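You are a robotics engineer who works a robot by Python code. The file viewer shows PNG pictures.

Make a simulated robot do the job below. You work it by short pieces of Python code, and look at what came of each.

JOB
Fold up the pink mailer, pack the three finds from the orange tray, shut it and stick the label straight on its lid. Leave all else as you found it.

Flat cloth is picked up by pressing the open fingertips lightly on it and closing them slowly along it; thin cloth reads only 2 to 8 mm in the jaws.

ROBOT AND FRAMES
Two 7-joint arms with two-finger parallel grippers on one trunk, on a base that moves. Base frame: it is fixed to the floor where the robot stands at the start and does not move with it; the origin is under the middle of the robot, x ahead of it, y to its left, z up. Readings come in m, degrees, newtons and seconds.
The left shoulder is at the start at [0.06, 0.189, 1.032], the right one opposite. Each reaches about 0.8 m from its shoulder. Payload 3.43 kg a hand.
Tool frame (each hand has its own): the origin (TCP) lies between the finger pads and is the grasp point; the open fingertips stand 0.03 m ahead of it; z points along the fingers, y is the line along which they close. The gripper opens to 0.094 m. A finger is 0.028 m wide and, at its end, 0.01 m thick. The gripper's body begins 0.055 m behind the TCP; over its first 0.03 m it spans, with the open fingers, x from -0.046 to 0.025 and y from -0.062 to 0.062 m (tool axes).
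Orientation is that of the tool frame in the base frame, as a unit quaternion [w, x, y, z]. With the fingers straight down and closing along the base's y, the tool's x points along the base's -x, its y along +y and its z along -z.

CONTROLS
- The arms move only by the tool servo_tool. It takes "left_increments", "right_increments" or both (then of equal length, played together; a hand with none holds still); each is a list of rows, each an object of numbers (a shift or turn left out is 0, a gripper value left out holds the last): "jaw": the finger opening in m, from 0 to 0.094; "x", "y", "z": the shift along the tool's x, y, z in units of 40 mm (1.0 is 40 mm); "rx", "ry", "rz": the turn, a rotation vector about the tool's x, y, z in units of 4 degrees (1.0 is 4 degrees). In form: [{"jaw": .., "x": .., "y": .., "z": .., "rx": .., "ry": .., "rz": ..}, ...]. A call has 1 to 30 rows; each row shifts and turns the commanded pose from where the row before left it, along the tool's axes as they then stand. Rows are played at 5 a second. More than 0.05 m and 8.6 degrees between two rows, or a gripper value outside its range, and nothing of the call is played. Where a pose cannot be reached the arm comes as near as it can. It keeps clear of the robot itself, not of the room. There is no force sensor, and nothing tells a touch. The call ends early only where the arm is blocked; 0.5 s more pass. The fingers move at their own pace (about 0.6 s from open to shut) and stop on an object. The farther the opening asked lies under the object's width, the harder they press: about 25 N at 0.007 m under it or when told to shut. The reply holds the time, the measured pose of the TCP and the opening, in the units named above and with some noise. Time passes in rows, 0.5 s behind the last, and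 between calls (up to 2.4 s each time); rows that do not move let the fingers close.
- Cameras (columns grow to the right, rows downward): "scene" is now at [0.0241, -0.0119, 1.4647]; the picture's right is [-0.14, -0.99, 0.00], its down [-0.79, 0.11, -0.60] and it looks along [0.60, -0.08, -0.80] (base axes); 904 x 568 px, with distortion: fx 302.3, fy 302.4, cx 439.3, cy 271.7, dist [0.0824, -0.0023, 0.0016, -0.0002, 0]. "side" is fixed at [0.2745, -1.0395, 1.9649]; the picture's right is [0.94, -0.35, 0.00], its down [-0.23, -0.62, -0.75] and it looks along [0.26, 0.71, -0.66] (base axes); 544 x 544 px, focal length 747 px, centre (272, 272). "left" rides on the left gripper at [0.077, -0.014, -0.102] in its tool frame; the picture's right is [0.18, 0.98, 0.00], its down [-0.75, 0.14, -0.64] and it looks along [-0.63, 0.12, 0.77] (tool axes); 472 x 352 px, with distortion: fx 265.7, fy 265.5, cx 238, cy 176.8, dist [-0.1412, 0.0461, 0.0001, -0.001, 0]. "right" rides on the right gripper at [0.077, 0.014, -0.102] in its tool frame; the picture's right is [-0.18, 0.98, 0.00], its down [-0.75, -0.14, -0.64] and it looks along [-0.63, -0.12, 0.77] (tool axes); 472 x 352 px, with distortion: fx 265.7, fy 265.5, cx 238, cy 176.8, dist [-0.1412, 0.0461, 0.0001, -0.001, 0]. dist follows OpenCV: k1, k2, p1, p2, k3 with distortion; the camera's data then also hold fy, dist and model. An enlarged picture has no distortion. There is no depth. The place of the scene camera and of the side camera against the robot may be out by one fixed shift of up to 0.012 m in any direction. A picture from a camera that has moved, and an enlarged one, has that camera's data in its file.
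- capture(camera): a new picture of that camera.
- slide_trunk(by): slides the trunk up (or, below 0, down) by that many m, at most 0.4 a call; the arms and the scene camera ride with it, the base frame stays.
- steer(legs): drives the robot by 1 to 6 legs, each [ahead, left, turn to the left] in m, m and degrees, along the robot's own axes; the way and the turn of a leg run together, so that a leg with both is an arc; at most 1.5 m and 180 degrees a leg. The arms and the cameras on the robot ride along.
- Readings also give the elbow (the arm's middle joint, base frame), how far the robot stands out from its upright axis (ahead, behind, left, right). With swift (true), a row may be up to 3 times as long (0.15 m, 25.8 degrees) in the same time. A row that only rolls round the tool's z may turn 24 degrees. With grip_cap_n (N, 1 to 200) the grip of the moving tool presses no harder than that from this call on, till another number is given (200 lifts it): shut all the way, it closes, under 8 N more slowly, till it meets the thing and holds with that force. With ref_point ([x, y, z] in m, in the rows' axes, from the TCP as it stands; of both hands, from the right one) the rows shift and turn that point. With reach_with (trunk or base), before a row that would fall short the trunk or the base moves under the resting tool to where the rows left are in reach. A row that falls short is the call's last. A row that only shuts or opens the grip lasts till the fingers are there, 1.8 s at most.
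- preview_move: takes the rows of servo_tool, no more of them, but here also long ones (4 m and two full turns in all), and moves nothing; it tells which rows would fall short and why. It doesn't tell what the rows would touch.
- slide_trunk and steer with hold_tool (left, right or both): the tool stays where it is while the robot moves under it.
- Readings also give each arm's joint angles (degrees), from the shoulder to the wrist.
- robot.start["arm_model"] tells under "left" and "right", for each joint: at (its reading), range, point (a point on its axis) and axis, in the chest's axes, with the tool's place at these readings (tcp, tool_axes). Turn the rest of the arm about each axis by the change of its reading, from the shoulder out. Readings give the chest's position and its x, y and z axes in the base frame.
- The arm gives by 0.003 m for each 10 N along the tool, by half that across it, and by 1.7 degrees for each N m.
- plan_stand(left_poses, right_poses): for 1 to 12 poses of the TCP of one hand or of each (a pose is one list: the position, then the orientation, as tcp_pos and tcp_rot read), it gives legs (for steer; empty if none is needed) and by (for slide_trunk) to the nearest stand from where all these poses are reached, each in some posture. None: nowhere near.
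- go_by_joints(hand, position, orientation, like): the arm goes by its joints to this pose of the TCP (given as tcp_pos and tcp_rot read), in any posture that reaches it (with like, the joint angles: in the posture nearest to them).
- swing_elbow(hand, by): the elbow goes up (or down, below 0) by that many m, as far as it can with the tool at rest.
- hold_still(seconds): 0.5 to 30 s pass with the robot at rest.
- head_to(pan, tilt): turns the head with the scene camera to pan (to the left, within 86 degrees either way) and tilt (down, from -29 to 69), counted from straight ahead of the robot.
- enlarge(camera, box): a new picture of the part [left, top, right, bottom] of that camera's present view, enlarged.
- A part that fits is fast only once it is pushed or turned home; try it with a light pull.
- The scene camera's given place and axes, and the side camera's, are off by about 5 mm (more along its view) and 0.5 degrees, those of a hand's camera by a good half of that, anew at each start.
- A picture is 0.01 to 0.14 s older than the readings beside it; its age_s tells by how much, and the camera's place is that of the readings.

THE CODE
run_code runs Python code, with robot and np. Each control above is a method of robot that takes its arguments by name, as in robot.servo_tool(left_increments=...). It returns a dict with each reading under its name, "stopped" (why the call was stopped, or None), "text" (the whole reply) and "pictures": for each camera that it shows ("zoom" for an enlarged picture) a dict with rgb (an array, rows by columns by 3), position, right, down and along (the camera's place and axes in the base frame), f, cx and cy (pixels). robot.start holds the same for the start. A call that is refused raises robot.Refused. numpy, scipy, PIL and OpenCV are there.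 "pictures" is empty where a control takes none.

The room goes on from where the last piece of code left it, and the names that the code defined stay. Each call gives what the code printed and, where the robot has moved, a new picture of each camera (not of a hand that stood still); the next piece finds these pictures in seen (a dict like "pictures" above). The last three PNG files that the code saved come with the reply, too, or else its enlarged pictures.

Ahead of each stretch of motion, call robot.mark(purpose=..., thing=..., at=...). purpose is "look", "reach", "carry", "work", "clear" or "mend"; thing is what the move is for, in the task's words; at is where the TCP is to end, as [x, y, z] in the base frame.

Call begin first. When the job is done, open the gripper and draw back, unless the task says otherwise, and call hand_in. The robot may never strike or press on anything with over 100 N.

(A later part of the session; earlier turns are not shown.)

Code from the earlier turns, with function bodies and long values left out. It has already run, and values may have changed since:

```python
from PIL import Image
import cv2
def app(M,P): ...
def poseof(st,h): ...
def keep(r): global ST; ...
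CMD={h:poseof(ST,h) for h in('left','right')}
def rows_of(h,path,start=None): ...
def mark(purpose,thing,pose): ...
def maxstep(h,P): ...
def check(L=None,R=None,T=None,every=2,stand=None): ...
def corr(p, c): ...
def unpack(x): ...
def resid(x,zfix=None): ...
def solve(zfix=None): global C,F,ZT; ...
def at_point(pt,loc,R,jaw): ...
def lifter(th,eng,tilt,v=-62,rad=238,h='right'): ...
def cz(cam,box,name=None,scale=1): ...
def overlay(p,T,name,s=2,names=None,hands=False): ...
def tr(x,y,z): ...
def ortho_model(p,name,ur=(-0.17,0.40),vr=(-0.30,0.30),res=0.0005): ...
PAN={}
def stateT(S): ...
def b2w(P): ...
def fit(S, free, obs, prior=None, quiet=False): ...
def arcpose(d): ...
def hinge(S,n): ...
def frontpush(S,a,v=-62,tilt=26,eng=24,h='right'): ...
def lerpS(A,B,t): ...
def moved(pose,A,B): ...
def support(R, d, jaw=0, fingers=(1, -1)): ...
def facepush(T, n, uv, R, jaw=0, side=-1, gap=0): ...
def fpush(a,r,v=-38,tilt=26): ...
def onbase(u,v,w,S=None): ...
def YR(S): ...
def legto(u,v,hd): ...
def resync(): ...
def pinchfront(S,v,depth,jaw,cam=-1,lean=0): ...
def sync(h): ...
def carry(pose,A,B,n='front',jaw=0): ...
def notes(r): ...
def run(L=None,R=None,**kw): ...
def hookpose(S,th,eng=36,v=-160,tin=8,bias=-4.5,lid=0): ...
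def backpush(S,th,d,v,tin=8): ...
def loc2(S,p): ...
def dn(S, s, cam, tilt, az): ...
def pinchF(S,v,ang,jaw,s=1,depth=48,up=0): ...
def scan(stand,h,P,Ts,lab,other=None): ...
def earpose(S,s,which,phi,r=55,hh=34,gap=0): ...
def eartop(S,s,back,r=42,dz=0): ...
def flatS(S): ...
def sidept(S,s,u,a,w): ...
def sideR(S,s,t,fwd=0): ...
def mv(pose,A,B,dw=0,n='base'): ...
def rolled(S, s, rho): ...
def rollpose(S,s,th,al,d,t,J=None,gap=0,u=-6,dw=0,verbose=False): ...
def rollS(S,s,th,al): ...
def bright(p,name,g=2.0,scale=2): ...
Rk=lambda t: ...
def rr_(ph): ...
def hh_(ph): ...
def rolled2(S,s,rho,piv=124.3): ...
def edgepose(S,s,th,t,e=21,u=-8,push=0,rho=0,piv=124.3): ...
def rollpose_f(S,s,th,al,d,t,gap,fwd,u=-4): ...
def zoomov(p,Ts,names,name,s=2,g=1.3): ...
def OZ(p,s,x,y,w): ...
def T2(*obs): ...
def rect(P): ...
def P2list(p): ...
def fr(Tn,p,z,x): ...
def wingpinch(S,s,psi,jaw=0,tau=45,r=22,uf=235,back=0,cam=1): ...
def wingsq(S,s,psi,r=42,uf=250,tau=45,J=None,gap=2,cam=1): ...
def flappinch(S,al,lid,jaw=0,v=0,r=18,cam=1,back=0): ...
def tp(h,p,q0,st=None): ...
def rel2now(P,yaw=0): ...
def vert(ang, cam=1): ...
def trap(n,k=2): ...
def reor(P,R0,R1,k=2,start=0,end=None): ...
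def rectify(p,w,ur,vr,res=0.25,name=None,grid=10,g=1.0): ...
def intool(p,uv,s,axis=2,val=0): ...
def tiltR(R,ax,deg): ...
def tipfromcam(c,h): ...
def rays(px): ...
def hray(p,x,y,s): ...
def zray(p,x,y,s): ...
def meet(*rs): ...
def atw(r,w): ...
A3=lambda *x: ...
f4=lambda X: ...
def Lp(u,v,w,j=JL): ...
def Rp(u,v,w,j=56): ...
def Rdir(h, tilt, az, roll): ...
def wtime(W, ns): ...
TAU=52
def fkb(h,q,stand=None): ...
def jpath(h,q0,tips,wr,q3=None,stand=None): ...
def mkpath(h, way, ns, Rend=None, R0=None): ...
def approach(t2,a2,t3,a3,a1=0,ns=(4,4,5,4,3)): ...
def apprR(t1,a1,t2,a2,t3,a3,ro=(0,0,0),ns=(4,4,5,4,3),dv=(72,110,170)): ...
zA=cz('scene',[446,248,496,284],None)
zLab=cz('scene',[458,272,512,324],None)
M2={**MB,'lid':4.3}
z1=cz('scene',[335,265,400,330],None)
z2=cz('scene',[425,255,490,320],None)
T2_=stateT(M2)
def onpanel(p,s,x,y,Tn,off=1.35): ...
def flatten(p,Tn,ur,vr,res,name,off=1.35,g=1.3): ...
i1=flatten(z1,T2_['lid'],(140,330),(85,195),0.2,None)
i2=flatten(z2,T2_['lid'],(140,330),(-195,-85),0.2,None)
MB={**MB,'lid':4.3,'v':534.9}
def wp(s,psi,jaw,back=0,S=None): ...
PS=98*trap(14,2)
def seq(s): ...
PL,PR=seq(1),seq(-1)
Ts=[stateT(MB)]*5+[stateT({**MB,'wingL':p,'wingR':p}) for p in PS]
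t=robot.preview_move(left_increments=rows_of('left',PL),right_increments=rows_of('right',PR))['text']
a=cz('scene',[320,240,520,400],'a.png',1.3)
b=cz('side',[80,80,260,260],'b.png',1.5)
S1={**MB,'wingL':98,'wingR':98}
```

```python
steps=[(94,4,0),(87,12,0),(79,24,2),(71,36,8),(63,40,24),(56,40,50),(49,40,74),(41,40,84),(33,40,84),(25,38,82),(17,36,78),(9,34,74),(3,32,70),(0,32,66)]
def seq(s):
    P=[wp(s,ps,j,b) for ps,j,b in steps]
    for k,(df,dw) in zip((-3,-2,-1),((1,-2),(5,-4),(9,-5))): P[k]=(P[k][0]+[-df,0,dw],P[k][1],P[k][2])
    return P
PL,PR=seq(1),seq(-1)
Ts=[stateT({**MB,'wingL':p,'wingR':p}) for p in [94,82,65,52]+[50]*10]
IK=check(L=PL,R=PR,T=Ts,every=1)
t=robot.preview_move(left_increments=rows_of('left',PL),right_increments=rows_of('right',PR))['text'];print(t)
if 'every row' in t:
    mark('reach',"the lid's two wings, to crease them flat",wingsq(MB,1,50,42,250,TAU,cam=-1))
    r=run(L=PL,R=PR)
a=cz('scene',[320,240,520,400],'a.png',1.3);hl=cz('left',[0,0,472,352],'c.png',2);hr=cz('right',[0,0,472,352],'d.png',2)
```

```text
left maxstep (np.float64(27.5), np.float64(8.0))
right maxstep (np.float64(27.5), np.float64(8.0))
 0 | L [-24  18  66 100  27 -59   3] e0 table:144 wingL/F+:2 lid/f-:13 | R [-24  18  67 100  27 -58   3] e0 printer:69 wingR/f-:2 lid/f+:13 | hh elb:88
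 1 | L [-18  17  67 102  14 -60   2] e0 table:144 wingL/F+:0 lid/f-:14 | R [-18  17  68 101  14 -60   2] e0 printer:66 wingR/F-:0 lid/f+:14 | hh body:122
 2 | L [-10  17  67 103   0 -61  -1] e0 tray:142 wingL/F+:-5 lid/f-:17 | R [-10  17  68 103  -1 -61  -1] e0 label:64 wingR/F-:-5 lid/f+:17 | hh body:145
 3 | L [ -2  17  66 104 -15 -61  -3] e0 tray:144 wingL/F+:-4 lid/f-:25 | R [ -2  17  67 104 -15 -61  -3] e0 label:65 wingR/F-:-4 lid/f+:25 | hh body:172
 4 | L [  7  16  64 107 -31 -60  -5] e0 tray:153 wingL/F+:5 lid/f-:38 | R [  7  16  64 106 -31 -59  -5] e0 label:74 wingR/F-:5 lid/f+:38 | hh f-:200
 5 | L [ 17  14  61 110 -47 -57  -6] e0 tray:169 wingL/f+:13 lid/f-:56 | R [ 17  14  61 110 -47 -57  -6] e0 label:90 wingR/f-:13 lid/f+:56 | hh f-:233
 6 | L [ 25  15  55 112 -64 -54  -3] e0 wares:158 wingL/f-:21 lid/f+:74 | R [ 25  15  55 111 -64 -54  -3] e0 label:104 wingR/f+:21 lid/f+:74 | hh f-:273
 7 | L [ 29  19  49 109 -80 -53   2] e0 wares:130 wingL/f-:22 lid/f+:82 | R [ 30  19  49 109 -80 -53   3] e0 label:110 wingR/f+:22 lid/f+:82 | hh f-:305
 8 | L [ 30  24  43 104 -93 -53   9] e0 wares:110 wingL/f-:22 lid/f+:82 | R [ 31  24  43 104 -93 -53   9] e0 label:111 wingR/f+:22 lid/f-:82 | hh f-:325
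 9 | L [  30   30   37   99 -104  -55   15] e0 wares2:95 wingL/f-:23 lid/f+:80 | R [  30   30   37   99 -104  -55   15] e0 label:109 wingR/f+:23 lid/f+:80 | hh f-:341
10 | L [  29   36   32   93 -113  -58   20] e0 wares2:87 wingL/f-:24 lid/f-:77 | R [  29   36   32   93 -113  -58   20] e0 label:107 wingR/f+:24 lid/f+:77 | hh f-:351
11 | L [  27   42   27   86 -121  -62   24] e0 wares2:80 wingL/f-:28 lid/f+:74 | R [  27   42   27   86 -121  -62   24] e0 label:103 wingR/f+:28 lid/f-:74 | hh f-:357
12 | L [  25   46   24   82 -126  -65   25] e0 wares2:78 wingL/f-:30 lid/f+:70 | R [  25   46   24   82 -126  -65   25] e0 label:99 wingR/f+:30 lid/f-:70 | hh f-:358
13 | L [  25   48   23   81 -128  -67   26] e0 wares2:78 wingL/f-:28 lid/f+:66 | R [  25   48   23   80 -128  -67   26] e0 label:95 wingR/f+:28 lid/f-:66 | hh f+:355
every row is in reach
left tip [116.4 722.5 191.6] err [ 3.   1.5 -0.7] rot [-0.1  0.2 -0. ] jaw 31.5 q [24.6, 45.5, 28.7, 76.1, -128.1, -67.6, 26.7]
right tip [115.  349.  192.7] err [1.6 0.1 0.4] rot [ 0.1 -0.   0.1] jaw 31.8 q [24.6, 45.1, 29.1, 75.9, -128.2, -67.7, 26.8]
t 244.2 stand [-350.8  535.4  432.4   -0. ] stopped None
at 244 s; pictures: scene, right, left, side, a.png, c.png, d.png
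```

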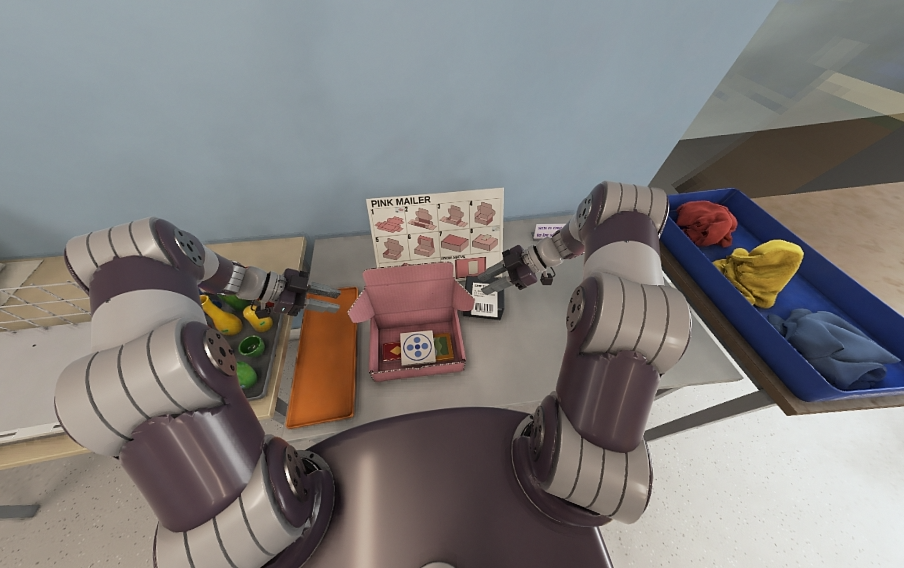

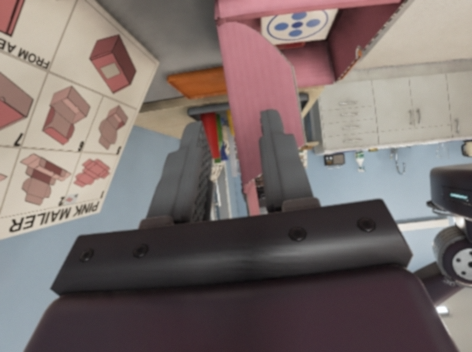

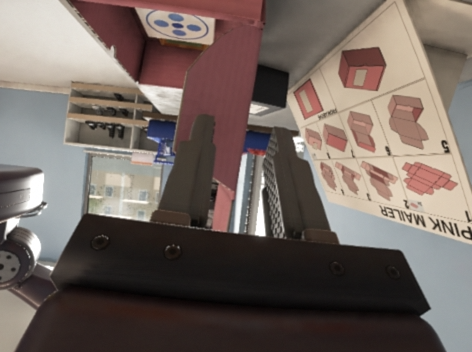

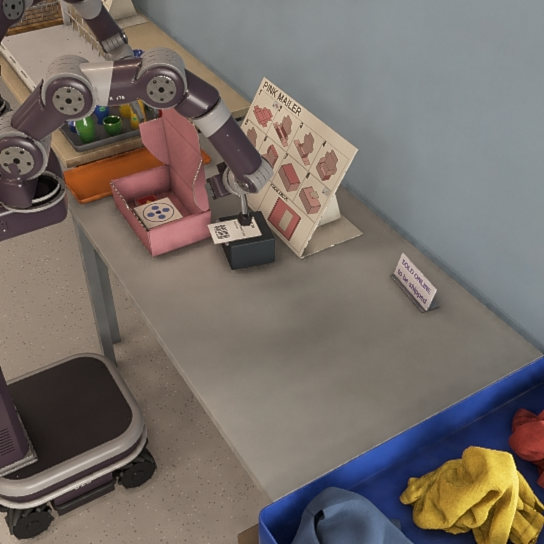

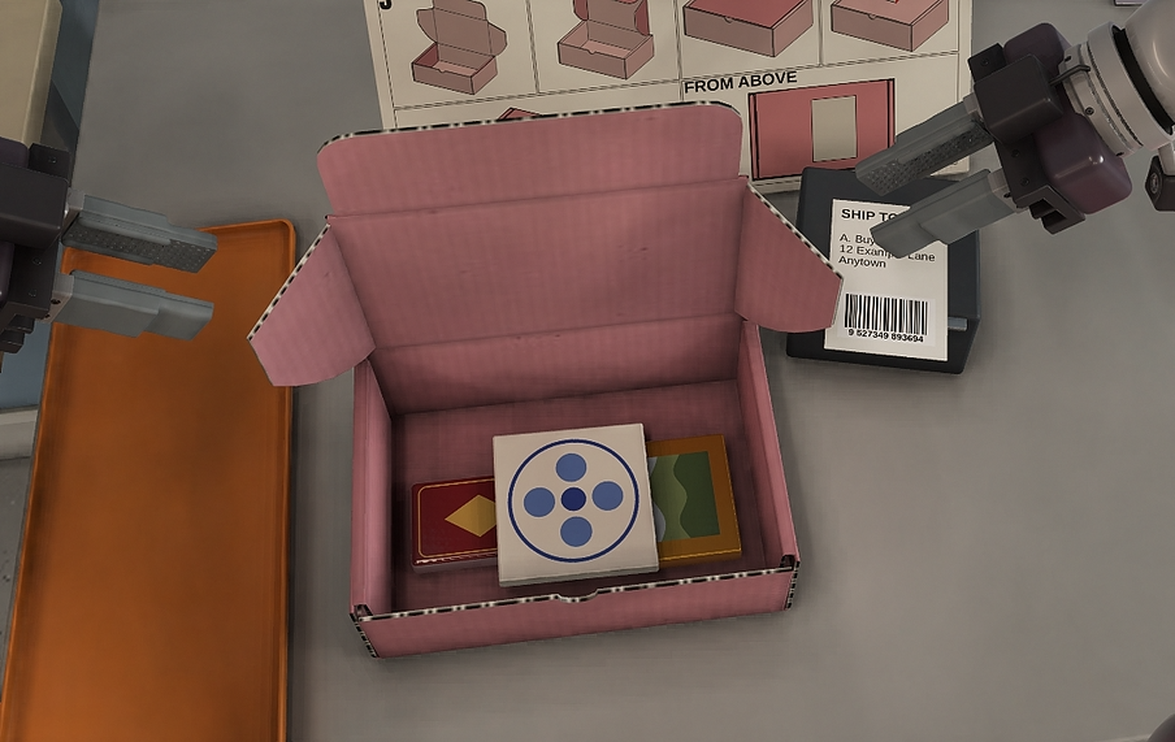

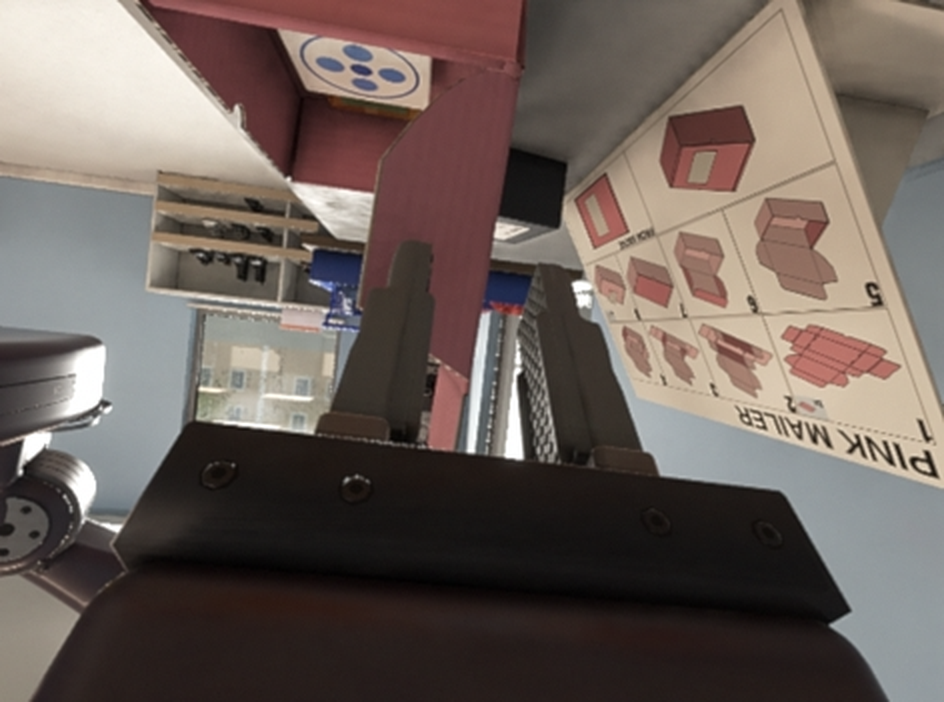

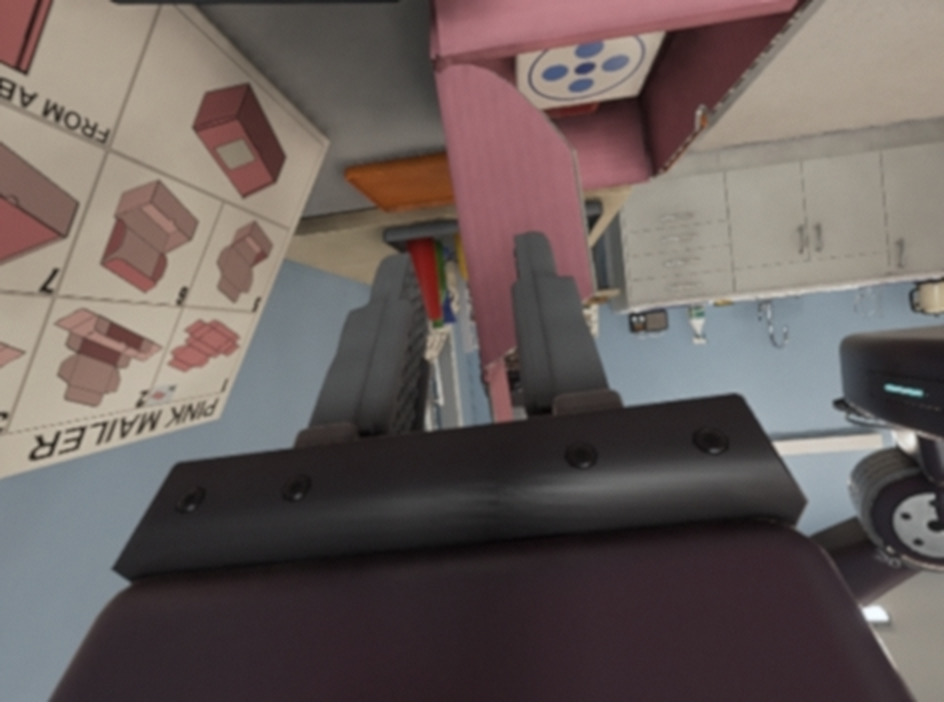

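```python
print(PAN['front']['poly'].round(0).tolist())
obs=[(a,1.3,[('wingL',280,180.5,250,339),('wingL',224,180.5,273,385),('wingR',280,-180.5,841,278),('wingR',224,-180.5,832,326),('lid',311,112,326,217),('lid',311,-112,747,176),('base',-79.5,123,373,657),('base',-79.5,-123,790,609)]),
     (hl,2,[('wingL',224,180.5,380,155),('lid',311,112,467,385),('lid',156.5,112,516,68)]),
     (hr,2,[('wingR',224,-180.5,577,152),('lid',311,-112,484,372),('lid',156.5,-112,440,60)])]
S2=fit({**MB,'wingL':50,'wingR':50},['u','v','yaw','lid','wingL','wingR'],obs)
T2_=stateT(S2)
overlay(hl,T2_,'c.png',2,['lid','wingL','flap','back']);overlay(hr,T2_,'d.png',2,['lid','wingR','flap','back']);overlay(a,T2_,'a.png',1.3,['lid','wingL','wingR','flap','front','base'])
```

```text
[[-80.0, -121.0], [-157.0, -121.0], [-157.0, 121.0], [-80.0, 121.0]]
{'u': 45.7, 'v': 535.5, 'yaw': -0.8, 'pitch': 0.0, 'back': 88.0, 'w': 0.0, 'lid': 3.7, 'front': 87.0, 'outR': 90.0, 'earFR': 90.0, 'earFL': 90.0, 'earBR': 90.0, 'wingR': 47.5, 'earBL': 89.0, 'wingL': 47.9, 'spR': 90.0, 'inR': 90.0, 'outL': 90.0, 'spL': 90.0, 'inL': 90.0} 
 res [ 0  1  1  2 -1  0 -1  2  2  2 -1  2  4  1 -3 -1  3  1  4  2 -2  2 -2 -3  1  7  2  5]
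at 244 s; pictures: c.png, d.png, a.png
```

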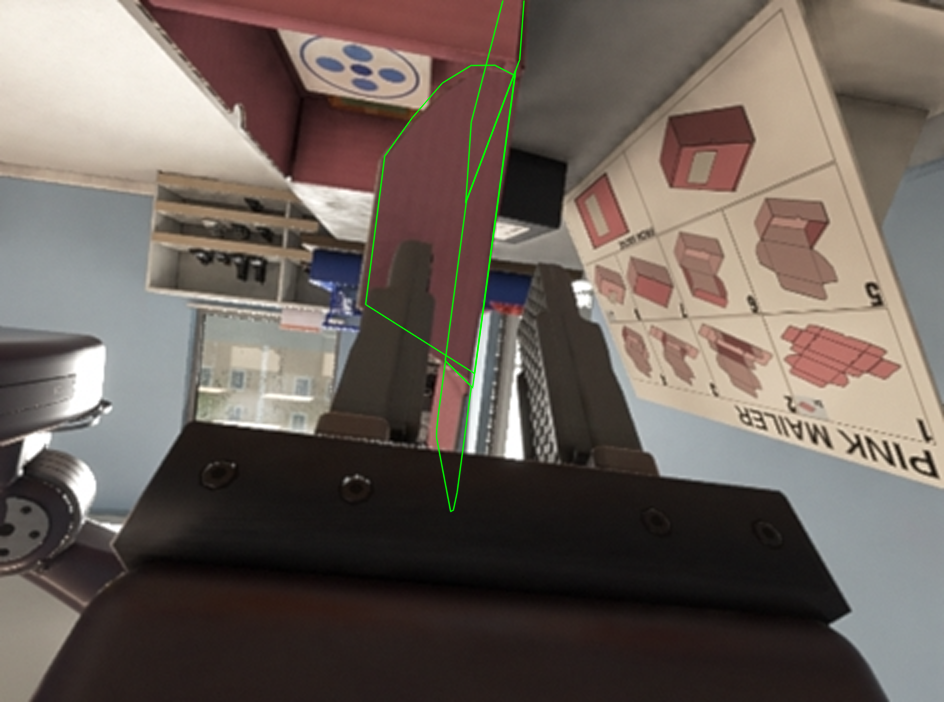

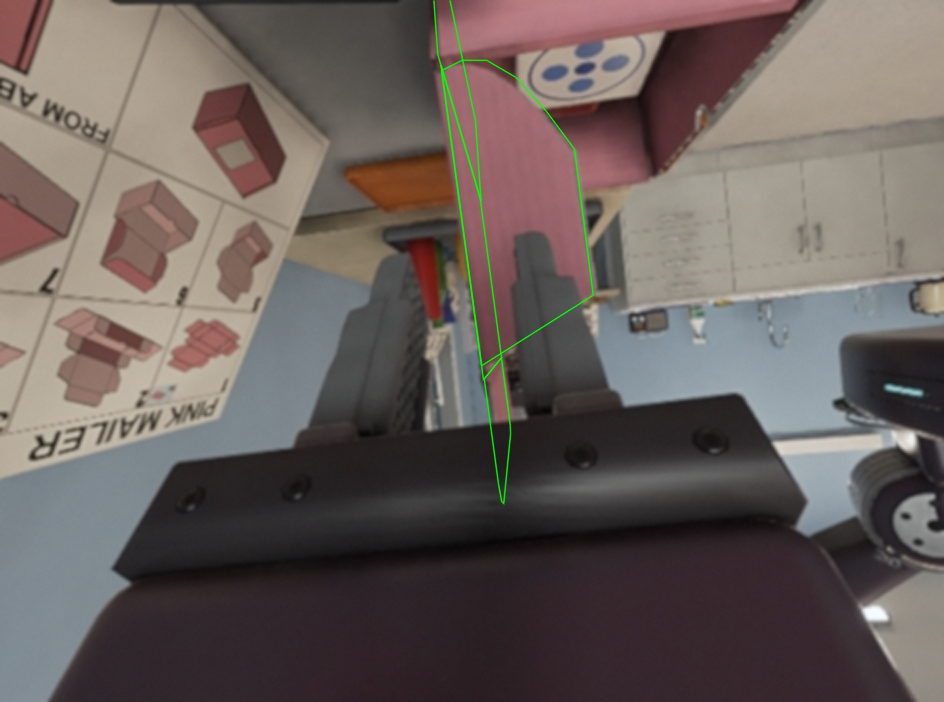

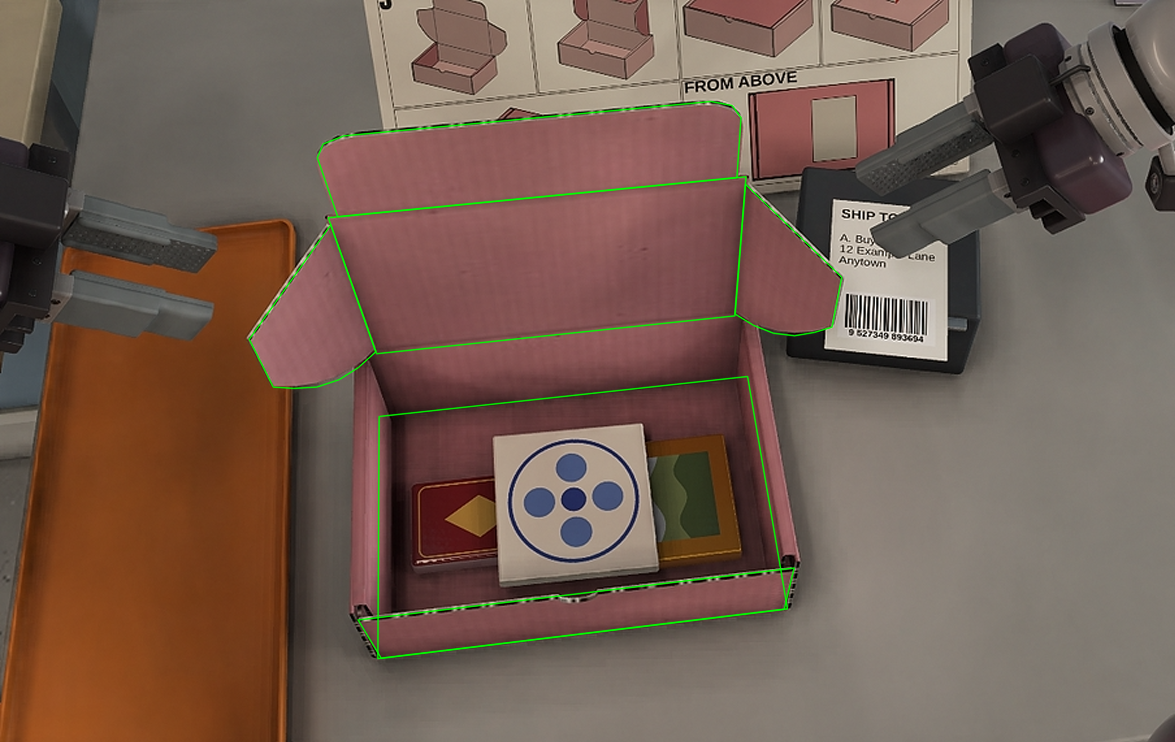

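```python
MB={**S2}
def sqs(s):
    ps=[48,60,75,90,105,120,135,150,163,173]
    P=[wingsq(MB,s,p,42,250,TAU,cam=-1) for p in ps]
    P=[(P[i][0]+[-1.5,0,0],P[i][1],P[max(i-1,0)][2] if ps[i]>90 else P[i][2]) for i in range(len(P))]
    last=P[-1]; c=(last[0]+[-0.7,0,0],last[1])
    P+=[(c[0],c[1],9),(c[0],c[1],0),(c[0],c[1],0)]
    h='left' if s>0 else 'right'
    first=((CMD[h][0]+P[0][0])/2,P[0][1],28)
    B=[wingsq(MB,s,p,42,250,TAU,cam=-1,gap=4) for p in (165,145,122,100,80)]
    B=[(B[i][0]+[-1.5,0,0],B[i][1],B[max(i-1,0)][2] if i else 8) for i in range(len(B))]
    out=wingsq(MB,s,80,42,250,TAU,cam=-1,gap=4); B.append((out[0]-28*out[1][:,2],out[1],out[2]))
    return [first]+P,B
(PL,BL),(PR,BR_)=sqs(1),sqs(-1)
Ts=[stateT({**MB,'wingL':p,'wingR':p}) for p in [48,48,60,75,90,105,120,135,150,163,173,175,178,178,165,145,122,100,90,90]]
IK=check(L=PL+BL,R=PR+BR_,T=Ts,every=1)
print([round(p[2]) for p in PL+BL])
t=robot.preview_move(left_increments=rows_of('left',PL+BL),right_increments=rows_of('right',PR+BR_))['text'];print(t)
if 'every row' in t:
    mark('work',"crease the lid's two wings",PL[-1])
    r=run(L=PL,R=PR)
a=cz('scene',[320,240,520,400],'a.png',1.3);b=cz('side',[120,90,260,230],'b.png',1.5)
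```

```text
left maxstep (np.float64(28.0), np.float64(1.0))
right maxstep (np.float64(28.0), np.float64(1.0))
 0 | L [  22   47   28   76 -127  -66   27] e0 wares:85 wingL/f-:13 lid/f+:50 | R [  23   46   30   77 -126  -65   26] e0 label:85 wingR/f+:14 lid/f-:49 | hh f+:323
 1 | L [  20   48   29   77 -125  -64   26] e0 wares:89 wingL/f-:2 lid/f+:33 | R [  21   46   30   78 -123  -63   25] e0 label:75 wingR/f+:3 lid/f-:33 | hh f+:291
 2 | L [  20   47   29   78 -124  -64   25] e0 wares:94 wingL/f-:3 lid/f+:27 | R [  20   46   30   80 -122  -63   24] e0 label:75 wingR/f+:4 lid/f-:27 | hh f+:278
 3 | L [  18   47   29   80 -122  -63   24] e0 wares:101 wingL/f-:5 lid/f+:17 | R [  19   45   30   81 -121  -62   23] e0 label:76 wingR/f+:5 lid/f-:17 | hh f+:259
 4 | L [  17   46   29   81 -121  -62   24] e0 wares:110 wingL/f-:7 lid/f+:7 | R [  18   45   30   83 -120  -61   23] e0 label:78 wingR/f+:7 lid/f-:7 | hh f+:237
 5 | L [  16   46   29   82 -119  -61   23] e0 easel:120 lid/f+:2 wingL/f+:2 | R [  16   45   30   84 -118  -60   22] e0 printer:82 lid/f-:2 wingR/f-:2 | hh f+:215
 6 | L [  14   46   28   83 -118  -60   23] e0 easel:114 lid/f+:3 wingL/f+:3 | R [  15   45   30   84 -117  -59   22] e0 printer:83 wingR/f-:3 lid/f-:3 | hh f+:194
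 7 | L [  13   46   28   83 -117  -60   24] e0 easel:109 wingL/f+:5 lid/F+:5 | R [  13   45   29   84 -115  -59   23] e0 label:81 lid/f-:5 wingR/f-:5 | hh f+:175
 8 | L [  12   47   27   83 -116  -59   24] e0 easel:103 lid/F+:6 wingL/f+:6 | R [  12   46   28   84 -115  -59   23] e0 label:81 lid/f-:6 wingR/F-:6 | hh f+:159
 9 | L [  11   48   26   83 -116  -59   25] e0 easel:98 wingL/F+:6 lid/F+:6 | R [  11   46   28   84 -114  -58   24] e0 label:80 wingR/F-:6 lid/F-:6 | hh f+:149
10 | L [  10   48   25   83 -116  -59   25] e0 easel:94 lid/f+:5 wingL/F+:5 | R [  11   47   27   84 -114  -59   24] e0 label:80 wingR/F-:5 lid/F-:5 | hh f-:145
11 | L [  10   48   25   83 -115  -59   25] e0 easel:95 wingL/F+:1 lid/F+:1 | R [  11   47   26   84 -114  -58   24] e0 label:80 lid/F-:1 wingR/F-:1 | hh f-:145
12 | L [  10   49   25   84 -115  -59   25] e0 easel:95 wingL/F+:-3 lid/F+:-3 | R [  11   47   26   85 -114  -58   24] e0 label:80 wingR/F-:-3 lid/F-:-3 | hh f+:145
13 | L [  10   49   24   84 -115  -59   25] e0 easel:95 wingL/F+:-3 lid/F+:-3 | R [  11   47   25   85 -114  -58   24] e0 label:80 wingR/F-:-3 lid/F-:-3 | hh f+:145
14 | L [  11   49   24   84 -115  -59   24] e0 easel:96 wingL/f-:-1 lid/F+:-0 | R [  11   48   25   85 -114  -58   24] e0 label:80 wingR/f+:-0 lid/F-:-0 | hh f-:148
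15 | L [  12   49   24   86 -116  -59   23] e0 easel:104 wingL/F+:-2 lid/F+:-2 | R [  12   47   25   87 -114  -58   22] e0 label:81 wingR/F-:-2 lid/f-:-2 | hh f+:164
16 | L [  14   49   23   86 -117  -60   23] e0 easel:113 lid/f+:-1 wingL/f+:-1 | R [  14   47   25   87 -116  -59   21] e0 printer:83 wingR/f-:-1 lid/f-:-1 | hh f+:191
17 | L [  16   49   22   86 -119  -61   22] e0 wares:117 wingL/f+:2 lid/f+:2 | R [  17   48   24   87 -118  -60   21] e0 printer:81 lid/f-:2 wingR/f-:2 | hh f-:223
18 | L [  18   50   21   86 -121  -62   23] e0 wares:104 wingL/f-:14 lid/f+:15 | R [  19   49   23   87 -120  -61   22] e0 label:76 wingR/f+:14 lid/f-:15 | hh f+:252
19 | L [  21   50   19   86 -125  -64   25] e0 wares:99 wingL/f-:36 lid/f+:36 | R [  21   48   21   87 -123  -63   24] e0 label:92 wingR/f+:36 lid/f-:36 | hh f+:296
[28, 26, 32, 38, 40, 40, 40, 37, 32, 24, 16, 9, 0, 0, 8, 16, 29, 39, 43, 41]
every row is in reach
NOTES ['stopped in row 12 (left hand): the arm was blocked; the commanded pose is now the measured one']
!!!! STOPPED stopped in row 12 (left hand): the arm was blocked; the commanded pose is now the measured one
left tip [124.9 634.1 173.9] err [ 1.9 18.8  2.3] rot [ 0.2 -0.3  1.2] jaw 7.9 q [13.1, 44.4, 31.7, 78.9, -117.3, -60.2, 25.9]
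right tip [123.1 437.  174.9] err [  2.4 -16.5   3.2] rot [ 0.  -0.1 -1.1] jaw 7.3 q [13.4, 43.0, 33.0, 80.0, -115.7, -59.6, 25.2]
t 246.9 stand [-350.3  535.5  432.4   -0. ] stopped stopped in row 12 (left hand): the arm was blocked; the commanded pose is now the measured one
at 247 s; pictures: scene, right, left, side, a.png, b.png
```

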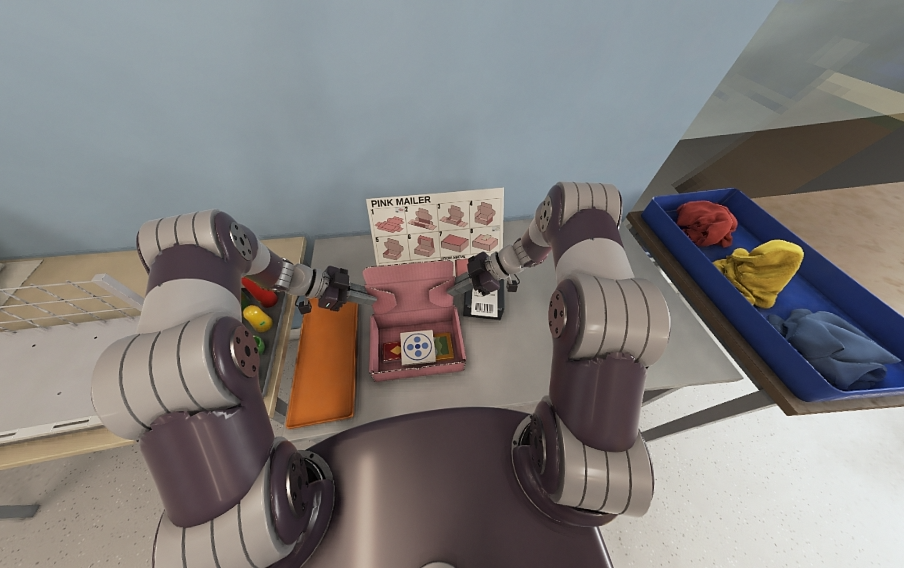

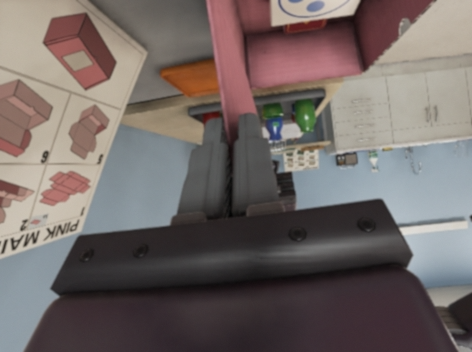

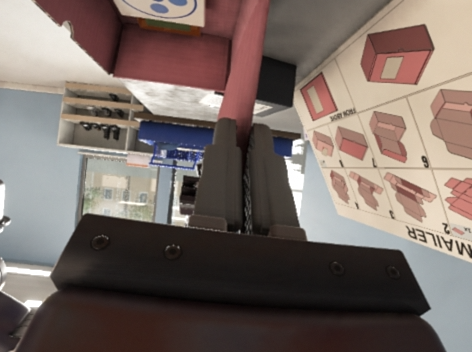

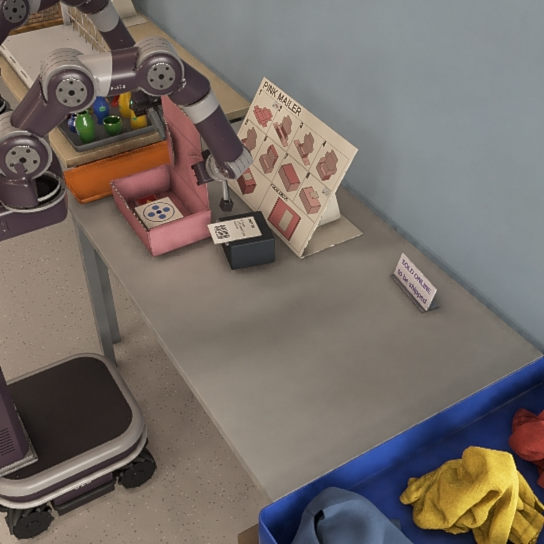

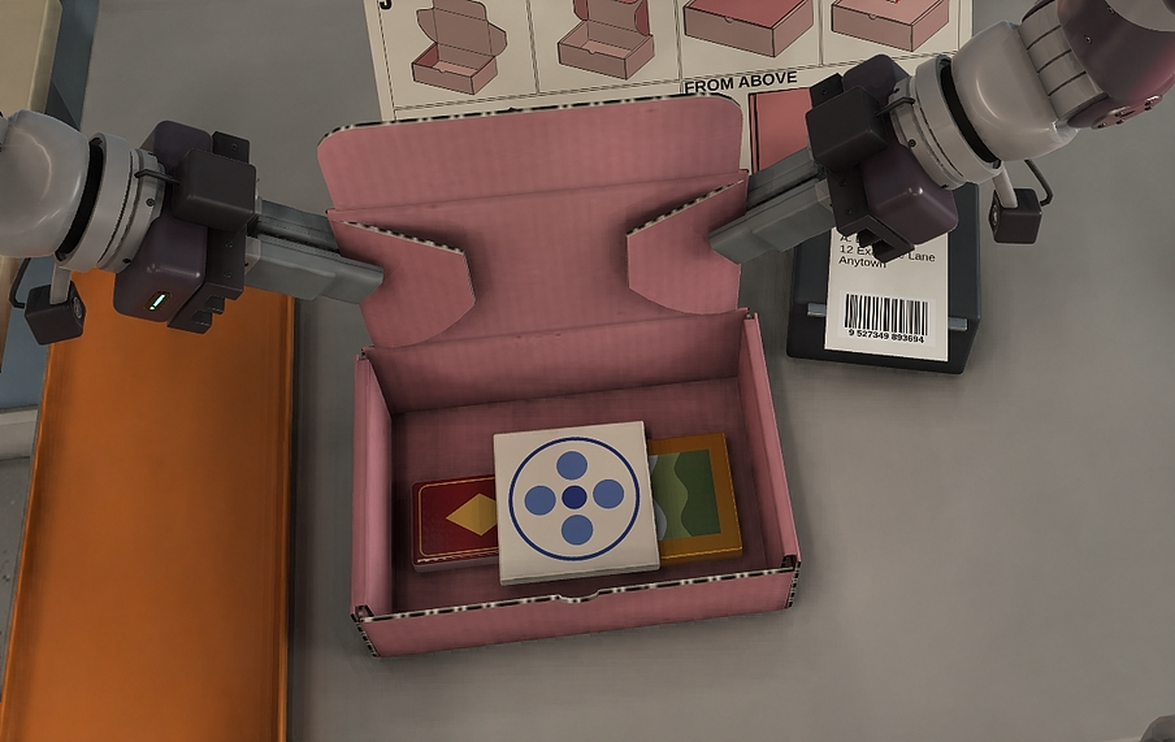

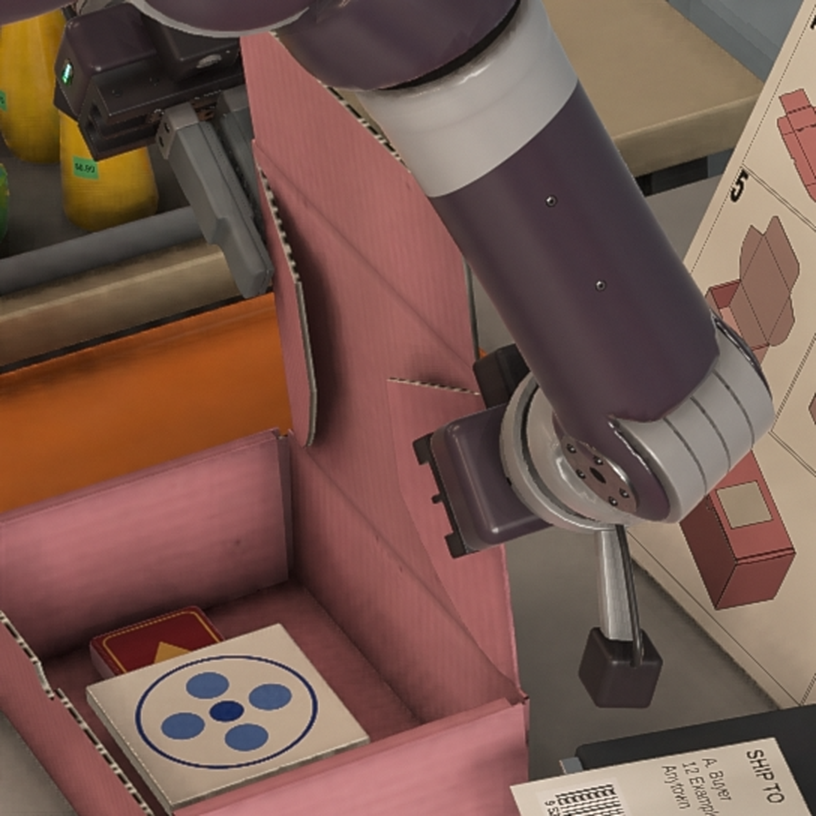

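```python
sync('left');sync('right')
CMD['left']=(CMD['left'][0],CMD['left'][1],0);CMD['right']=(CMD['right'][0],CMD['right'][1],0)
print(ST['text'][:400])
obs=[(a,1.3,[('wingL',280,180.5,466,252),('wingL',224,180.5,474,301),('wingR',280,-180.5,628,235),('wingR',224,-180.5,629,286),('lid',311,112,327,211),('lid',311,-112,748,171),('base',-79.5,123,373,656),('base',-79.5,-123,790,608)]),
     (b,1.5,[('wingL',280,180.5,300,292),('wingL',224,180.5,314,390),('wingR',280,-180.5,389,380),('wingR',224,-180.5,402,488),('lid',311,112,256,143)])]
S3=fit({**MB,'wingL':165,'wingR':165},['u','v','yaw','lid','wingL','wingR'],obs)
overlay(b,stateT(S3),'b.png',1.5,['lid','wingL','wingR'])
z1=cz('scene',[335,265,400,320],'a.png',1.3)
```

```text
clock: 246.9
left_tcp_pos: [0.5987, 0.6533, 0.9725]
left_tcp_rot: [0.347, 0.577, 0.69, -0.265]
left_opening: 0.0079
left_joint angles: [13.1, 44.4, 31.7, 78.9, -117.3, -60.2, 25.9]
left_elbow: [0.4279, 0.7528, 1.3315]
right_tcp_pos: [0.6421, 0.4129, 0.9733]
right_tcp_rot: [-0.296, 0.687, -0.579, -0.324]
right_opening: 0.0073
right_joint angles: [13.4, 43.0, 33.0, 80.0, -115.7, -59.6, 25.2]
right_e
{'u': 46.4, 'v': 536.2, 'yaw': -1.0, 'pitch': 0.0, 'back': 88.0, 'w': 0.0, 'lid': 2.5, 'front': 87.0, 'outR': 90.0, 'earFR': 90.0, 'earFL': 90.0, 'earBR': 90.0, 'wingR': 167.8, 'earBL': 89.0, 'wingL': 167.7, 'spR': 90.0, 'inR': 90.0, 'outL': 90.0, 'spL': 90.0, 'inL': 90.0} 
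 res [-5  0 -1  4 -3  1 -2  3  0  1 -4  2  3  1 -4  0  2 -3  1 10  4  6  2 11  2  7]
at 247 s; pictures: b.png, a.png
```

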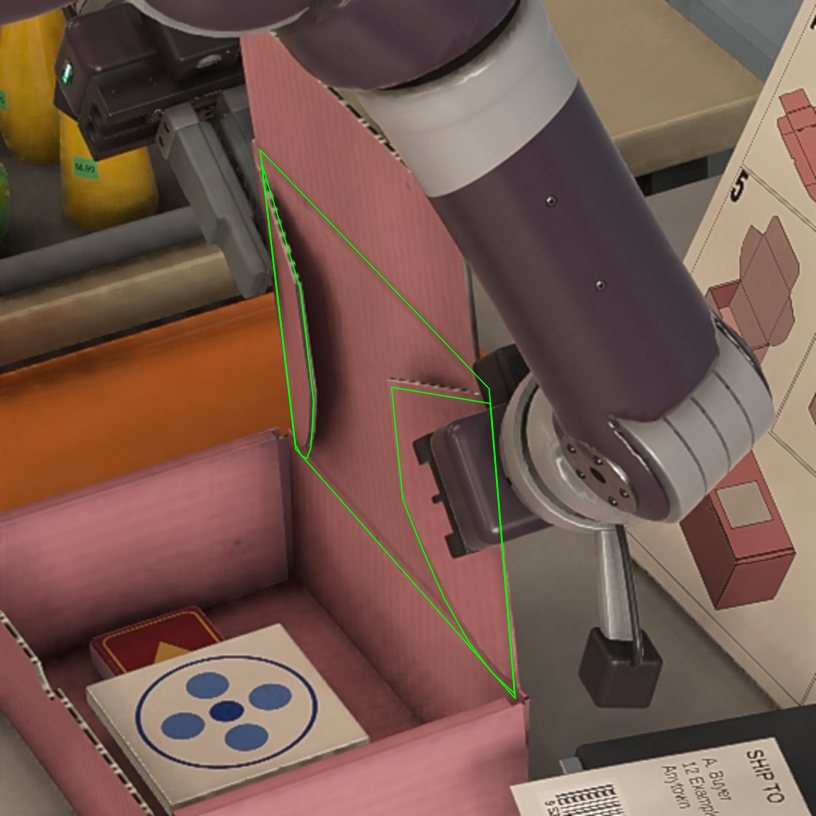

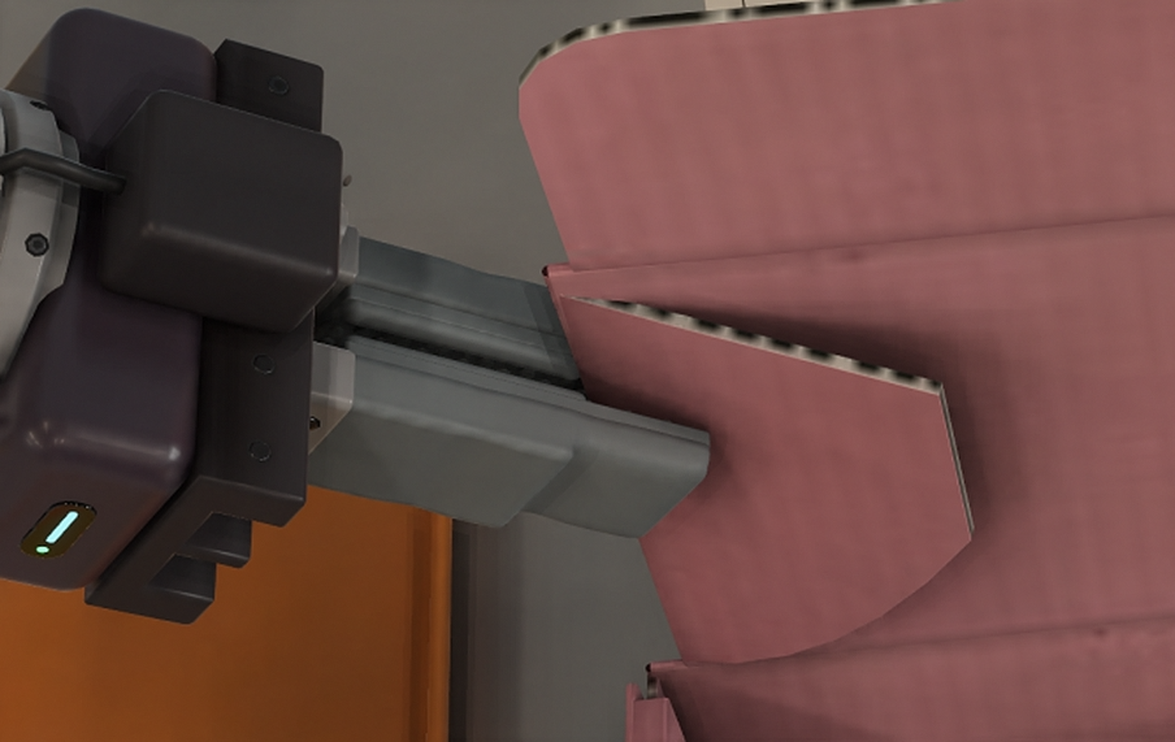

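```python
MB={**S3,'w':0}
Tl=stateT(MB)['lid']
for h in('left','right'): print(h,app(np.linalg.inv(Tl),poseof(ST,h)[0]).round(1))
def wq(s,o,ga,J,jaw=None,uf=252,f0=-1.35):
    Tw=stateT({**MB,'wingL':-ga,'wingR':-ga})['wingL' if s>0 else 'wingR']
    R_=wingpinch(MB,s,-ga,0,TAU,cam=-1)[1]
    p=app(Tl,A3(uf,s*(112.5+o),f0-8.6*np.sin(np.radians(ga))))+Tw[:3,2]*J/2
    return (p+[-1.5,0,0],R_,J if jaw is None else jaw)
rows=[(-12.5,6,20,12),(-13,12,30,24),(-21,12,30,30),(-28,12,26,30),(-33,10,20,26),(-34,5,15,20),(-34,0,9,14),(-34,0,8,0),(-34,0,8,0)]
PL=[wq(1,*x) for x in rows];PR=[wq(-1,*x) for x in rows]
IK=check(L=PL,R=PR,T=stateT(MB),every=2)
t=robot.preview_move(left_increments=rows_of('left',PL),right_increments=rows_of('right',PR))['text'];print(t)
if 'every row' in t:
    mark('work',"crease the lid's two wings",PL[-1])
    r=run(L=PL,R=PR)
a=cz('scene',[335,245,495,385],'a.png',1.3);b=cz('side',[120,90,260,230],'b.png',1.5)
```

```text
left [252.2  99.2   4.5]
right [253.1 -97.9   3. ]
left maxstep (np.float64(8.0), np.float64(7.5))
right maxstep (np.float64(8.0), np.float64(7.1))
 0 | L [  12   49   27   75 -125  -65   29] e0 easel:95 lid/f+:-3 wingL/f+:-2 | R [  13   48   29   76 -123  -64   28] e0 printer:85 lid/f-:-3 wingR/f-:-2 | hh f+:182
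 2 | L [  11   52   24   73 -129  -68   30] e0 easel:91 lid/f+:0 wingL/f+:6 | R [  11   51   26   74 -127  -67   29] e0 easel:79 lid/f-:1 wingR/f-:6 | hh f+:162
 4 | L [   9   52   24   75 -126  -66   30] e0 easel:86 lid/f+:3 wingL/F+:10 | R [  10   50   25   76 -124  -65   29] e0 easel:79 lid/f-:3 wingR/F-:10 | hh f+:138
 6 | L [  10   48   26   81 -117  -60   28] e0 easel:91 lid/F+:2 wingL/F+:2 | R [  10   46   28   83 -115  -59   27] e0 label:83 wingR/F-:2 lid/f-:2 | hh f-:140
 8 | L [  10   48   25   82 -117  -60   28] e0 easel:91 lid/F+:-4 wingL/F+:-4 | R [  10   47   27   83 -115  -59   26] e0 label:83 wingR/F-:-4 lid/f-:-4 | hh f-:140
every row is in reach
left tip [123.4 612.9 172.9] err [-1.6 -0.5 -0.8] rot [ 0.1 -0.2 -1.5] jaw 9.2 q [10.0, 45.7, 30.5, 77.8, -118.3, -60.9, 28.3]
right tip [121.6 457.  174.6] err [-0.7  0.6  0.8] rot [-0.2 -0.   1.3] jaw 8.8 q [10.5, 44.1, 32.1, 79.3, -116.3, -59.8, 27.4]
t 249.8 stand [-349.7  535.4  432.4   -0. ] stopped None
at 250 s; pictures: scene, right, left, side, a.png, b.png
```

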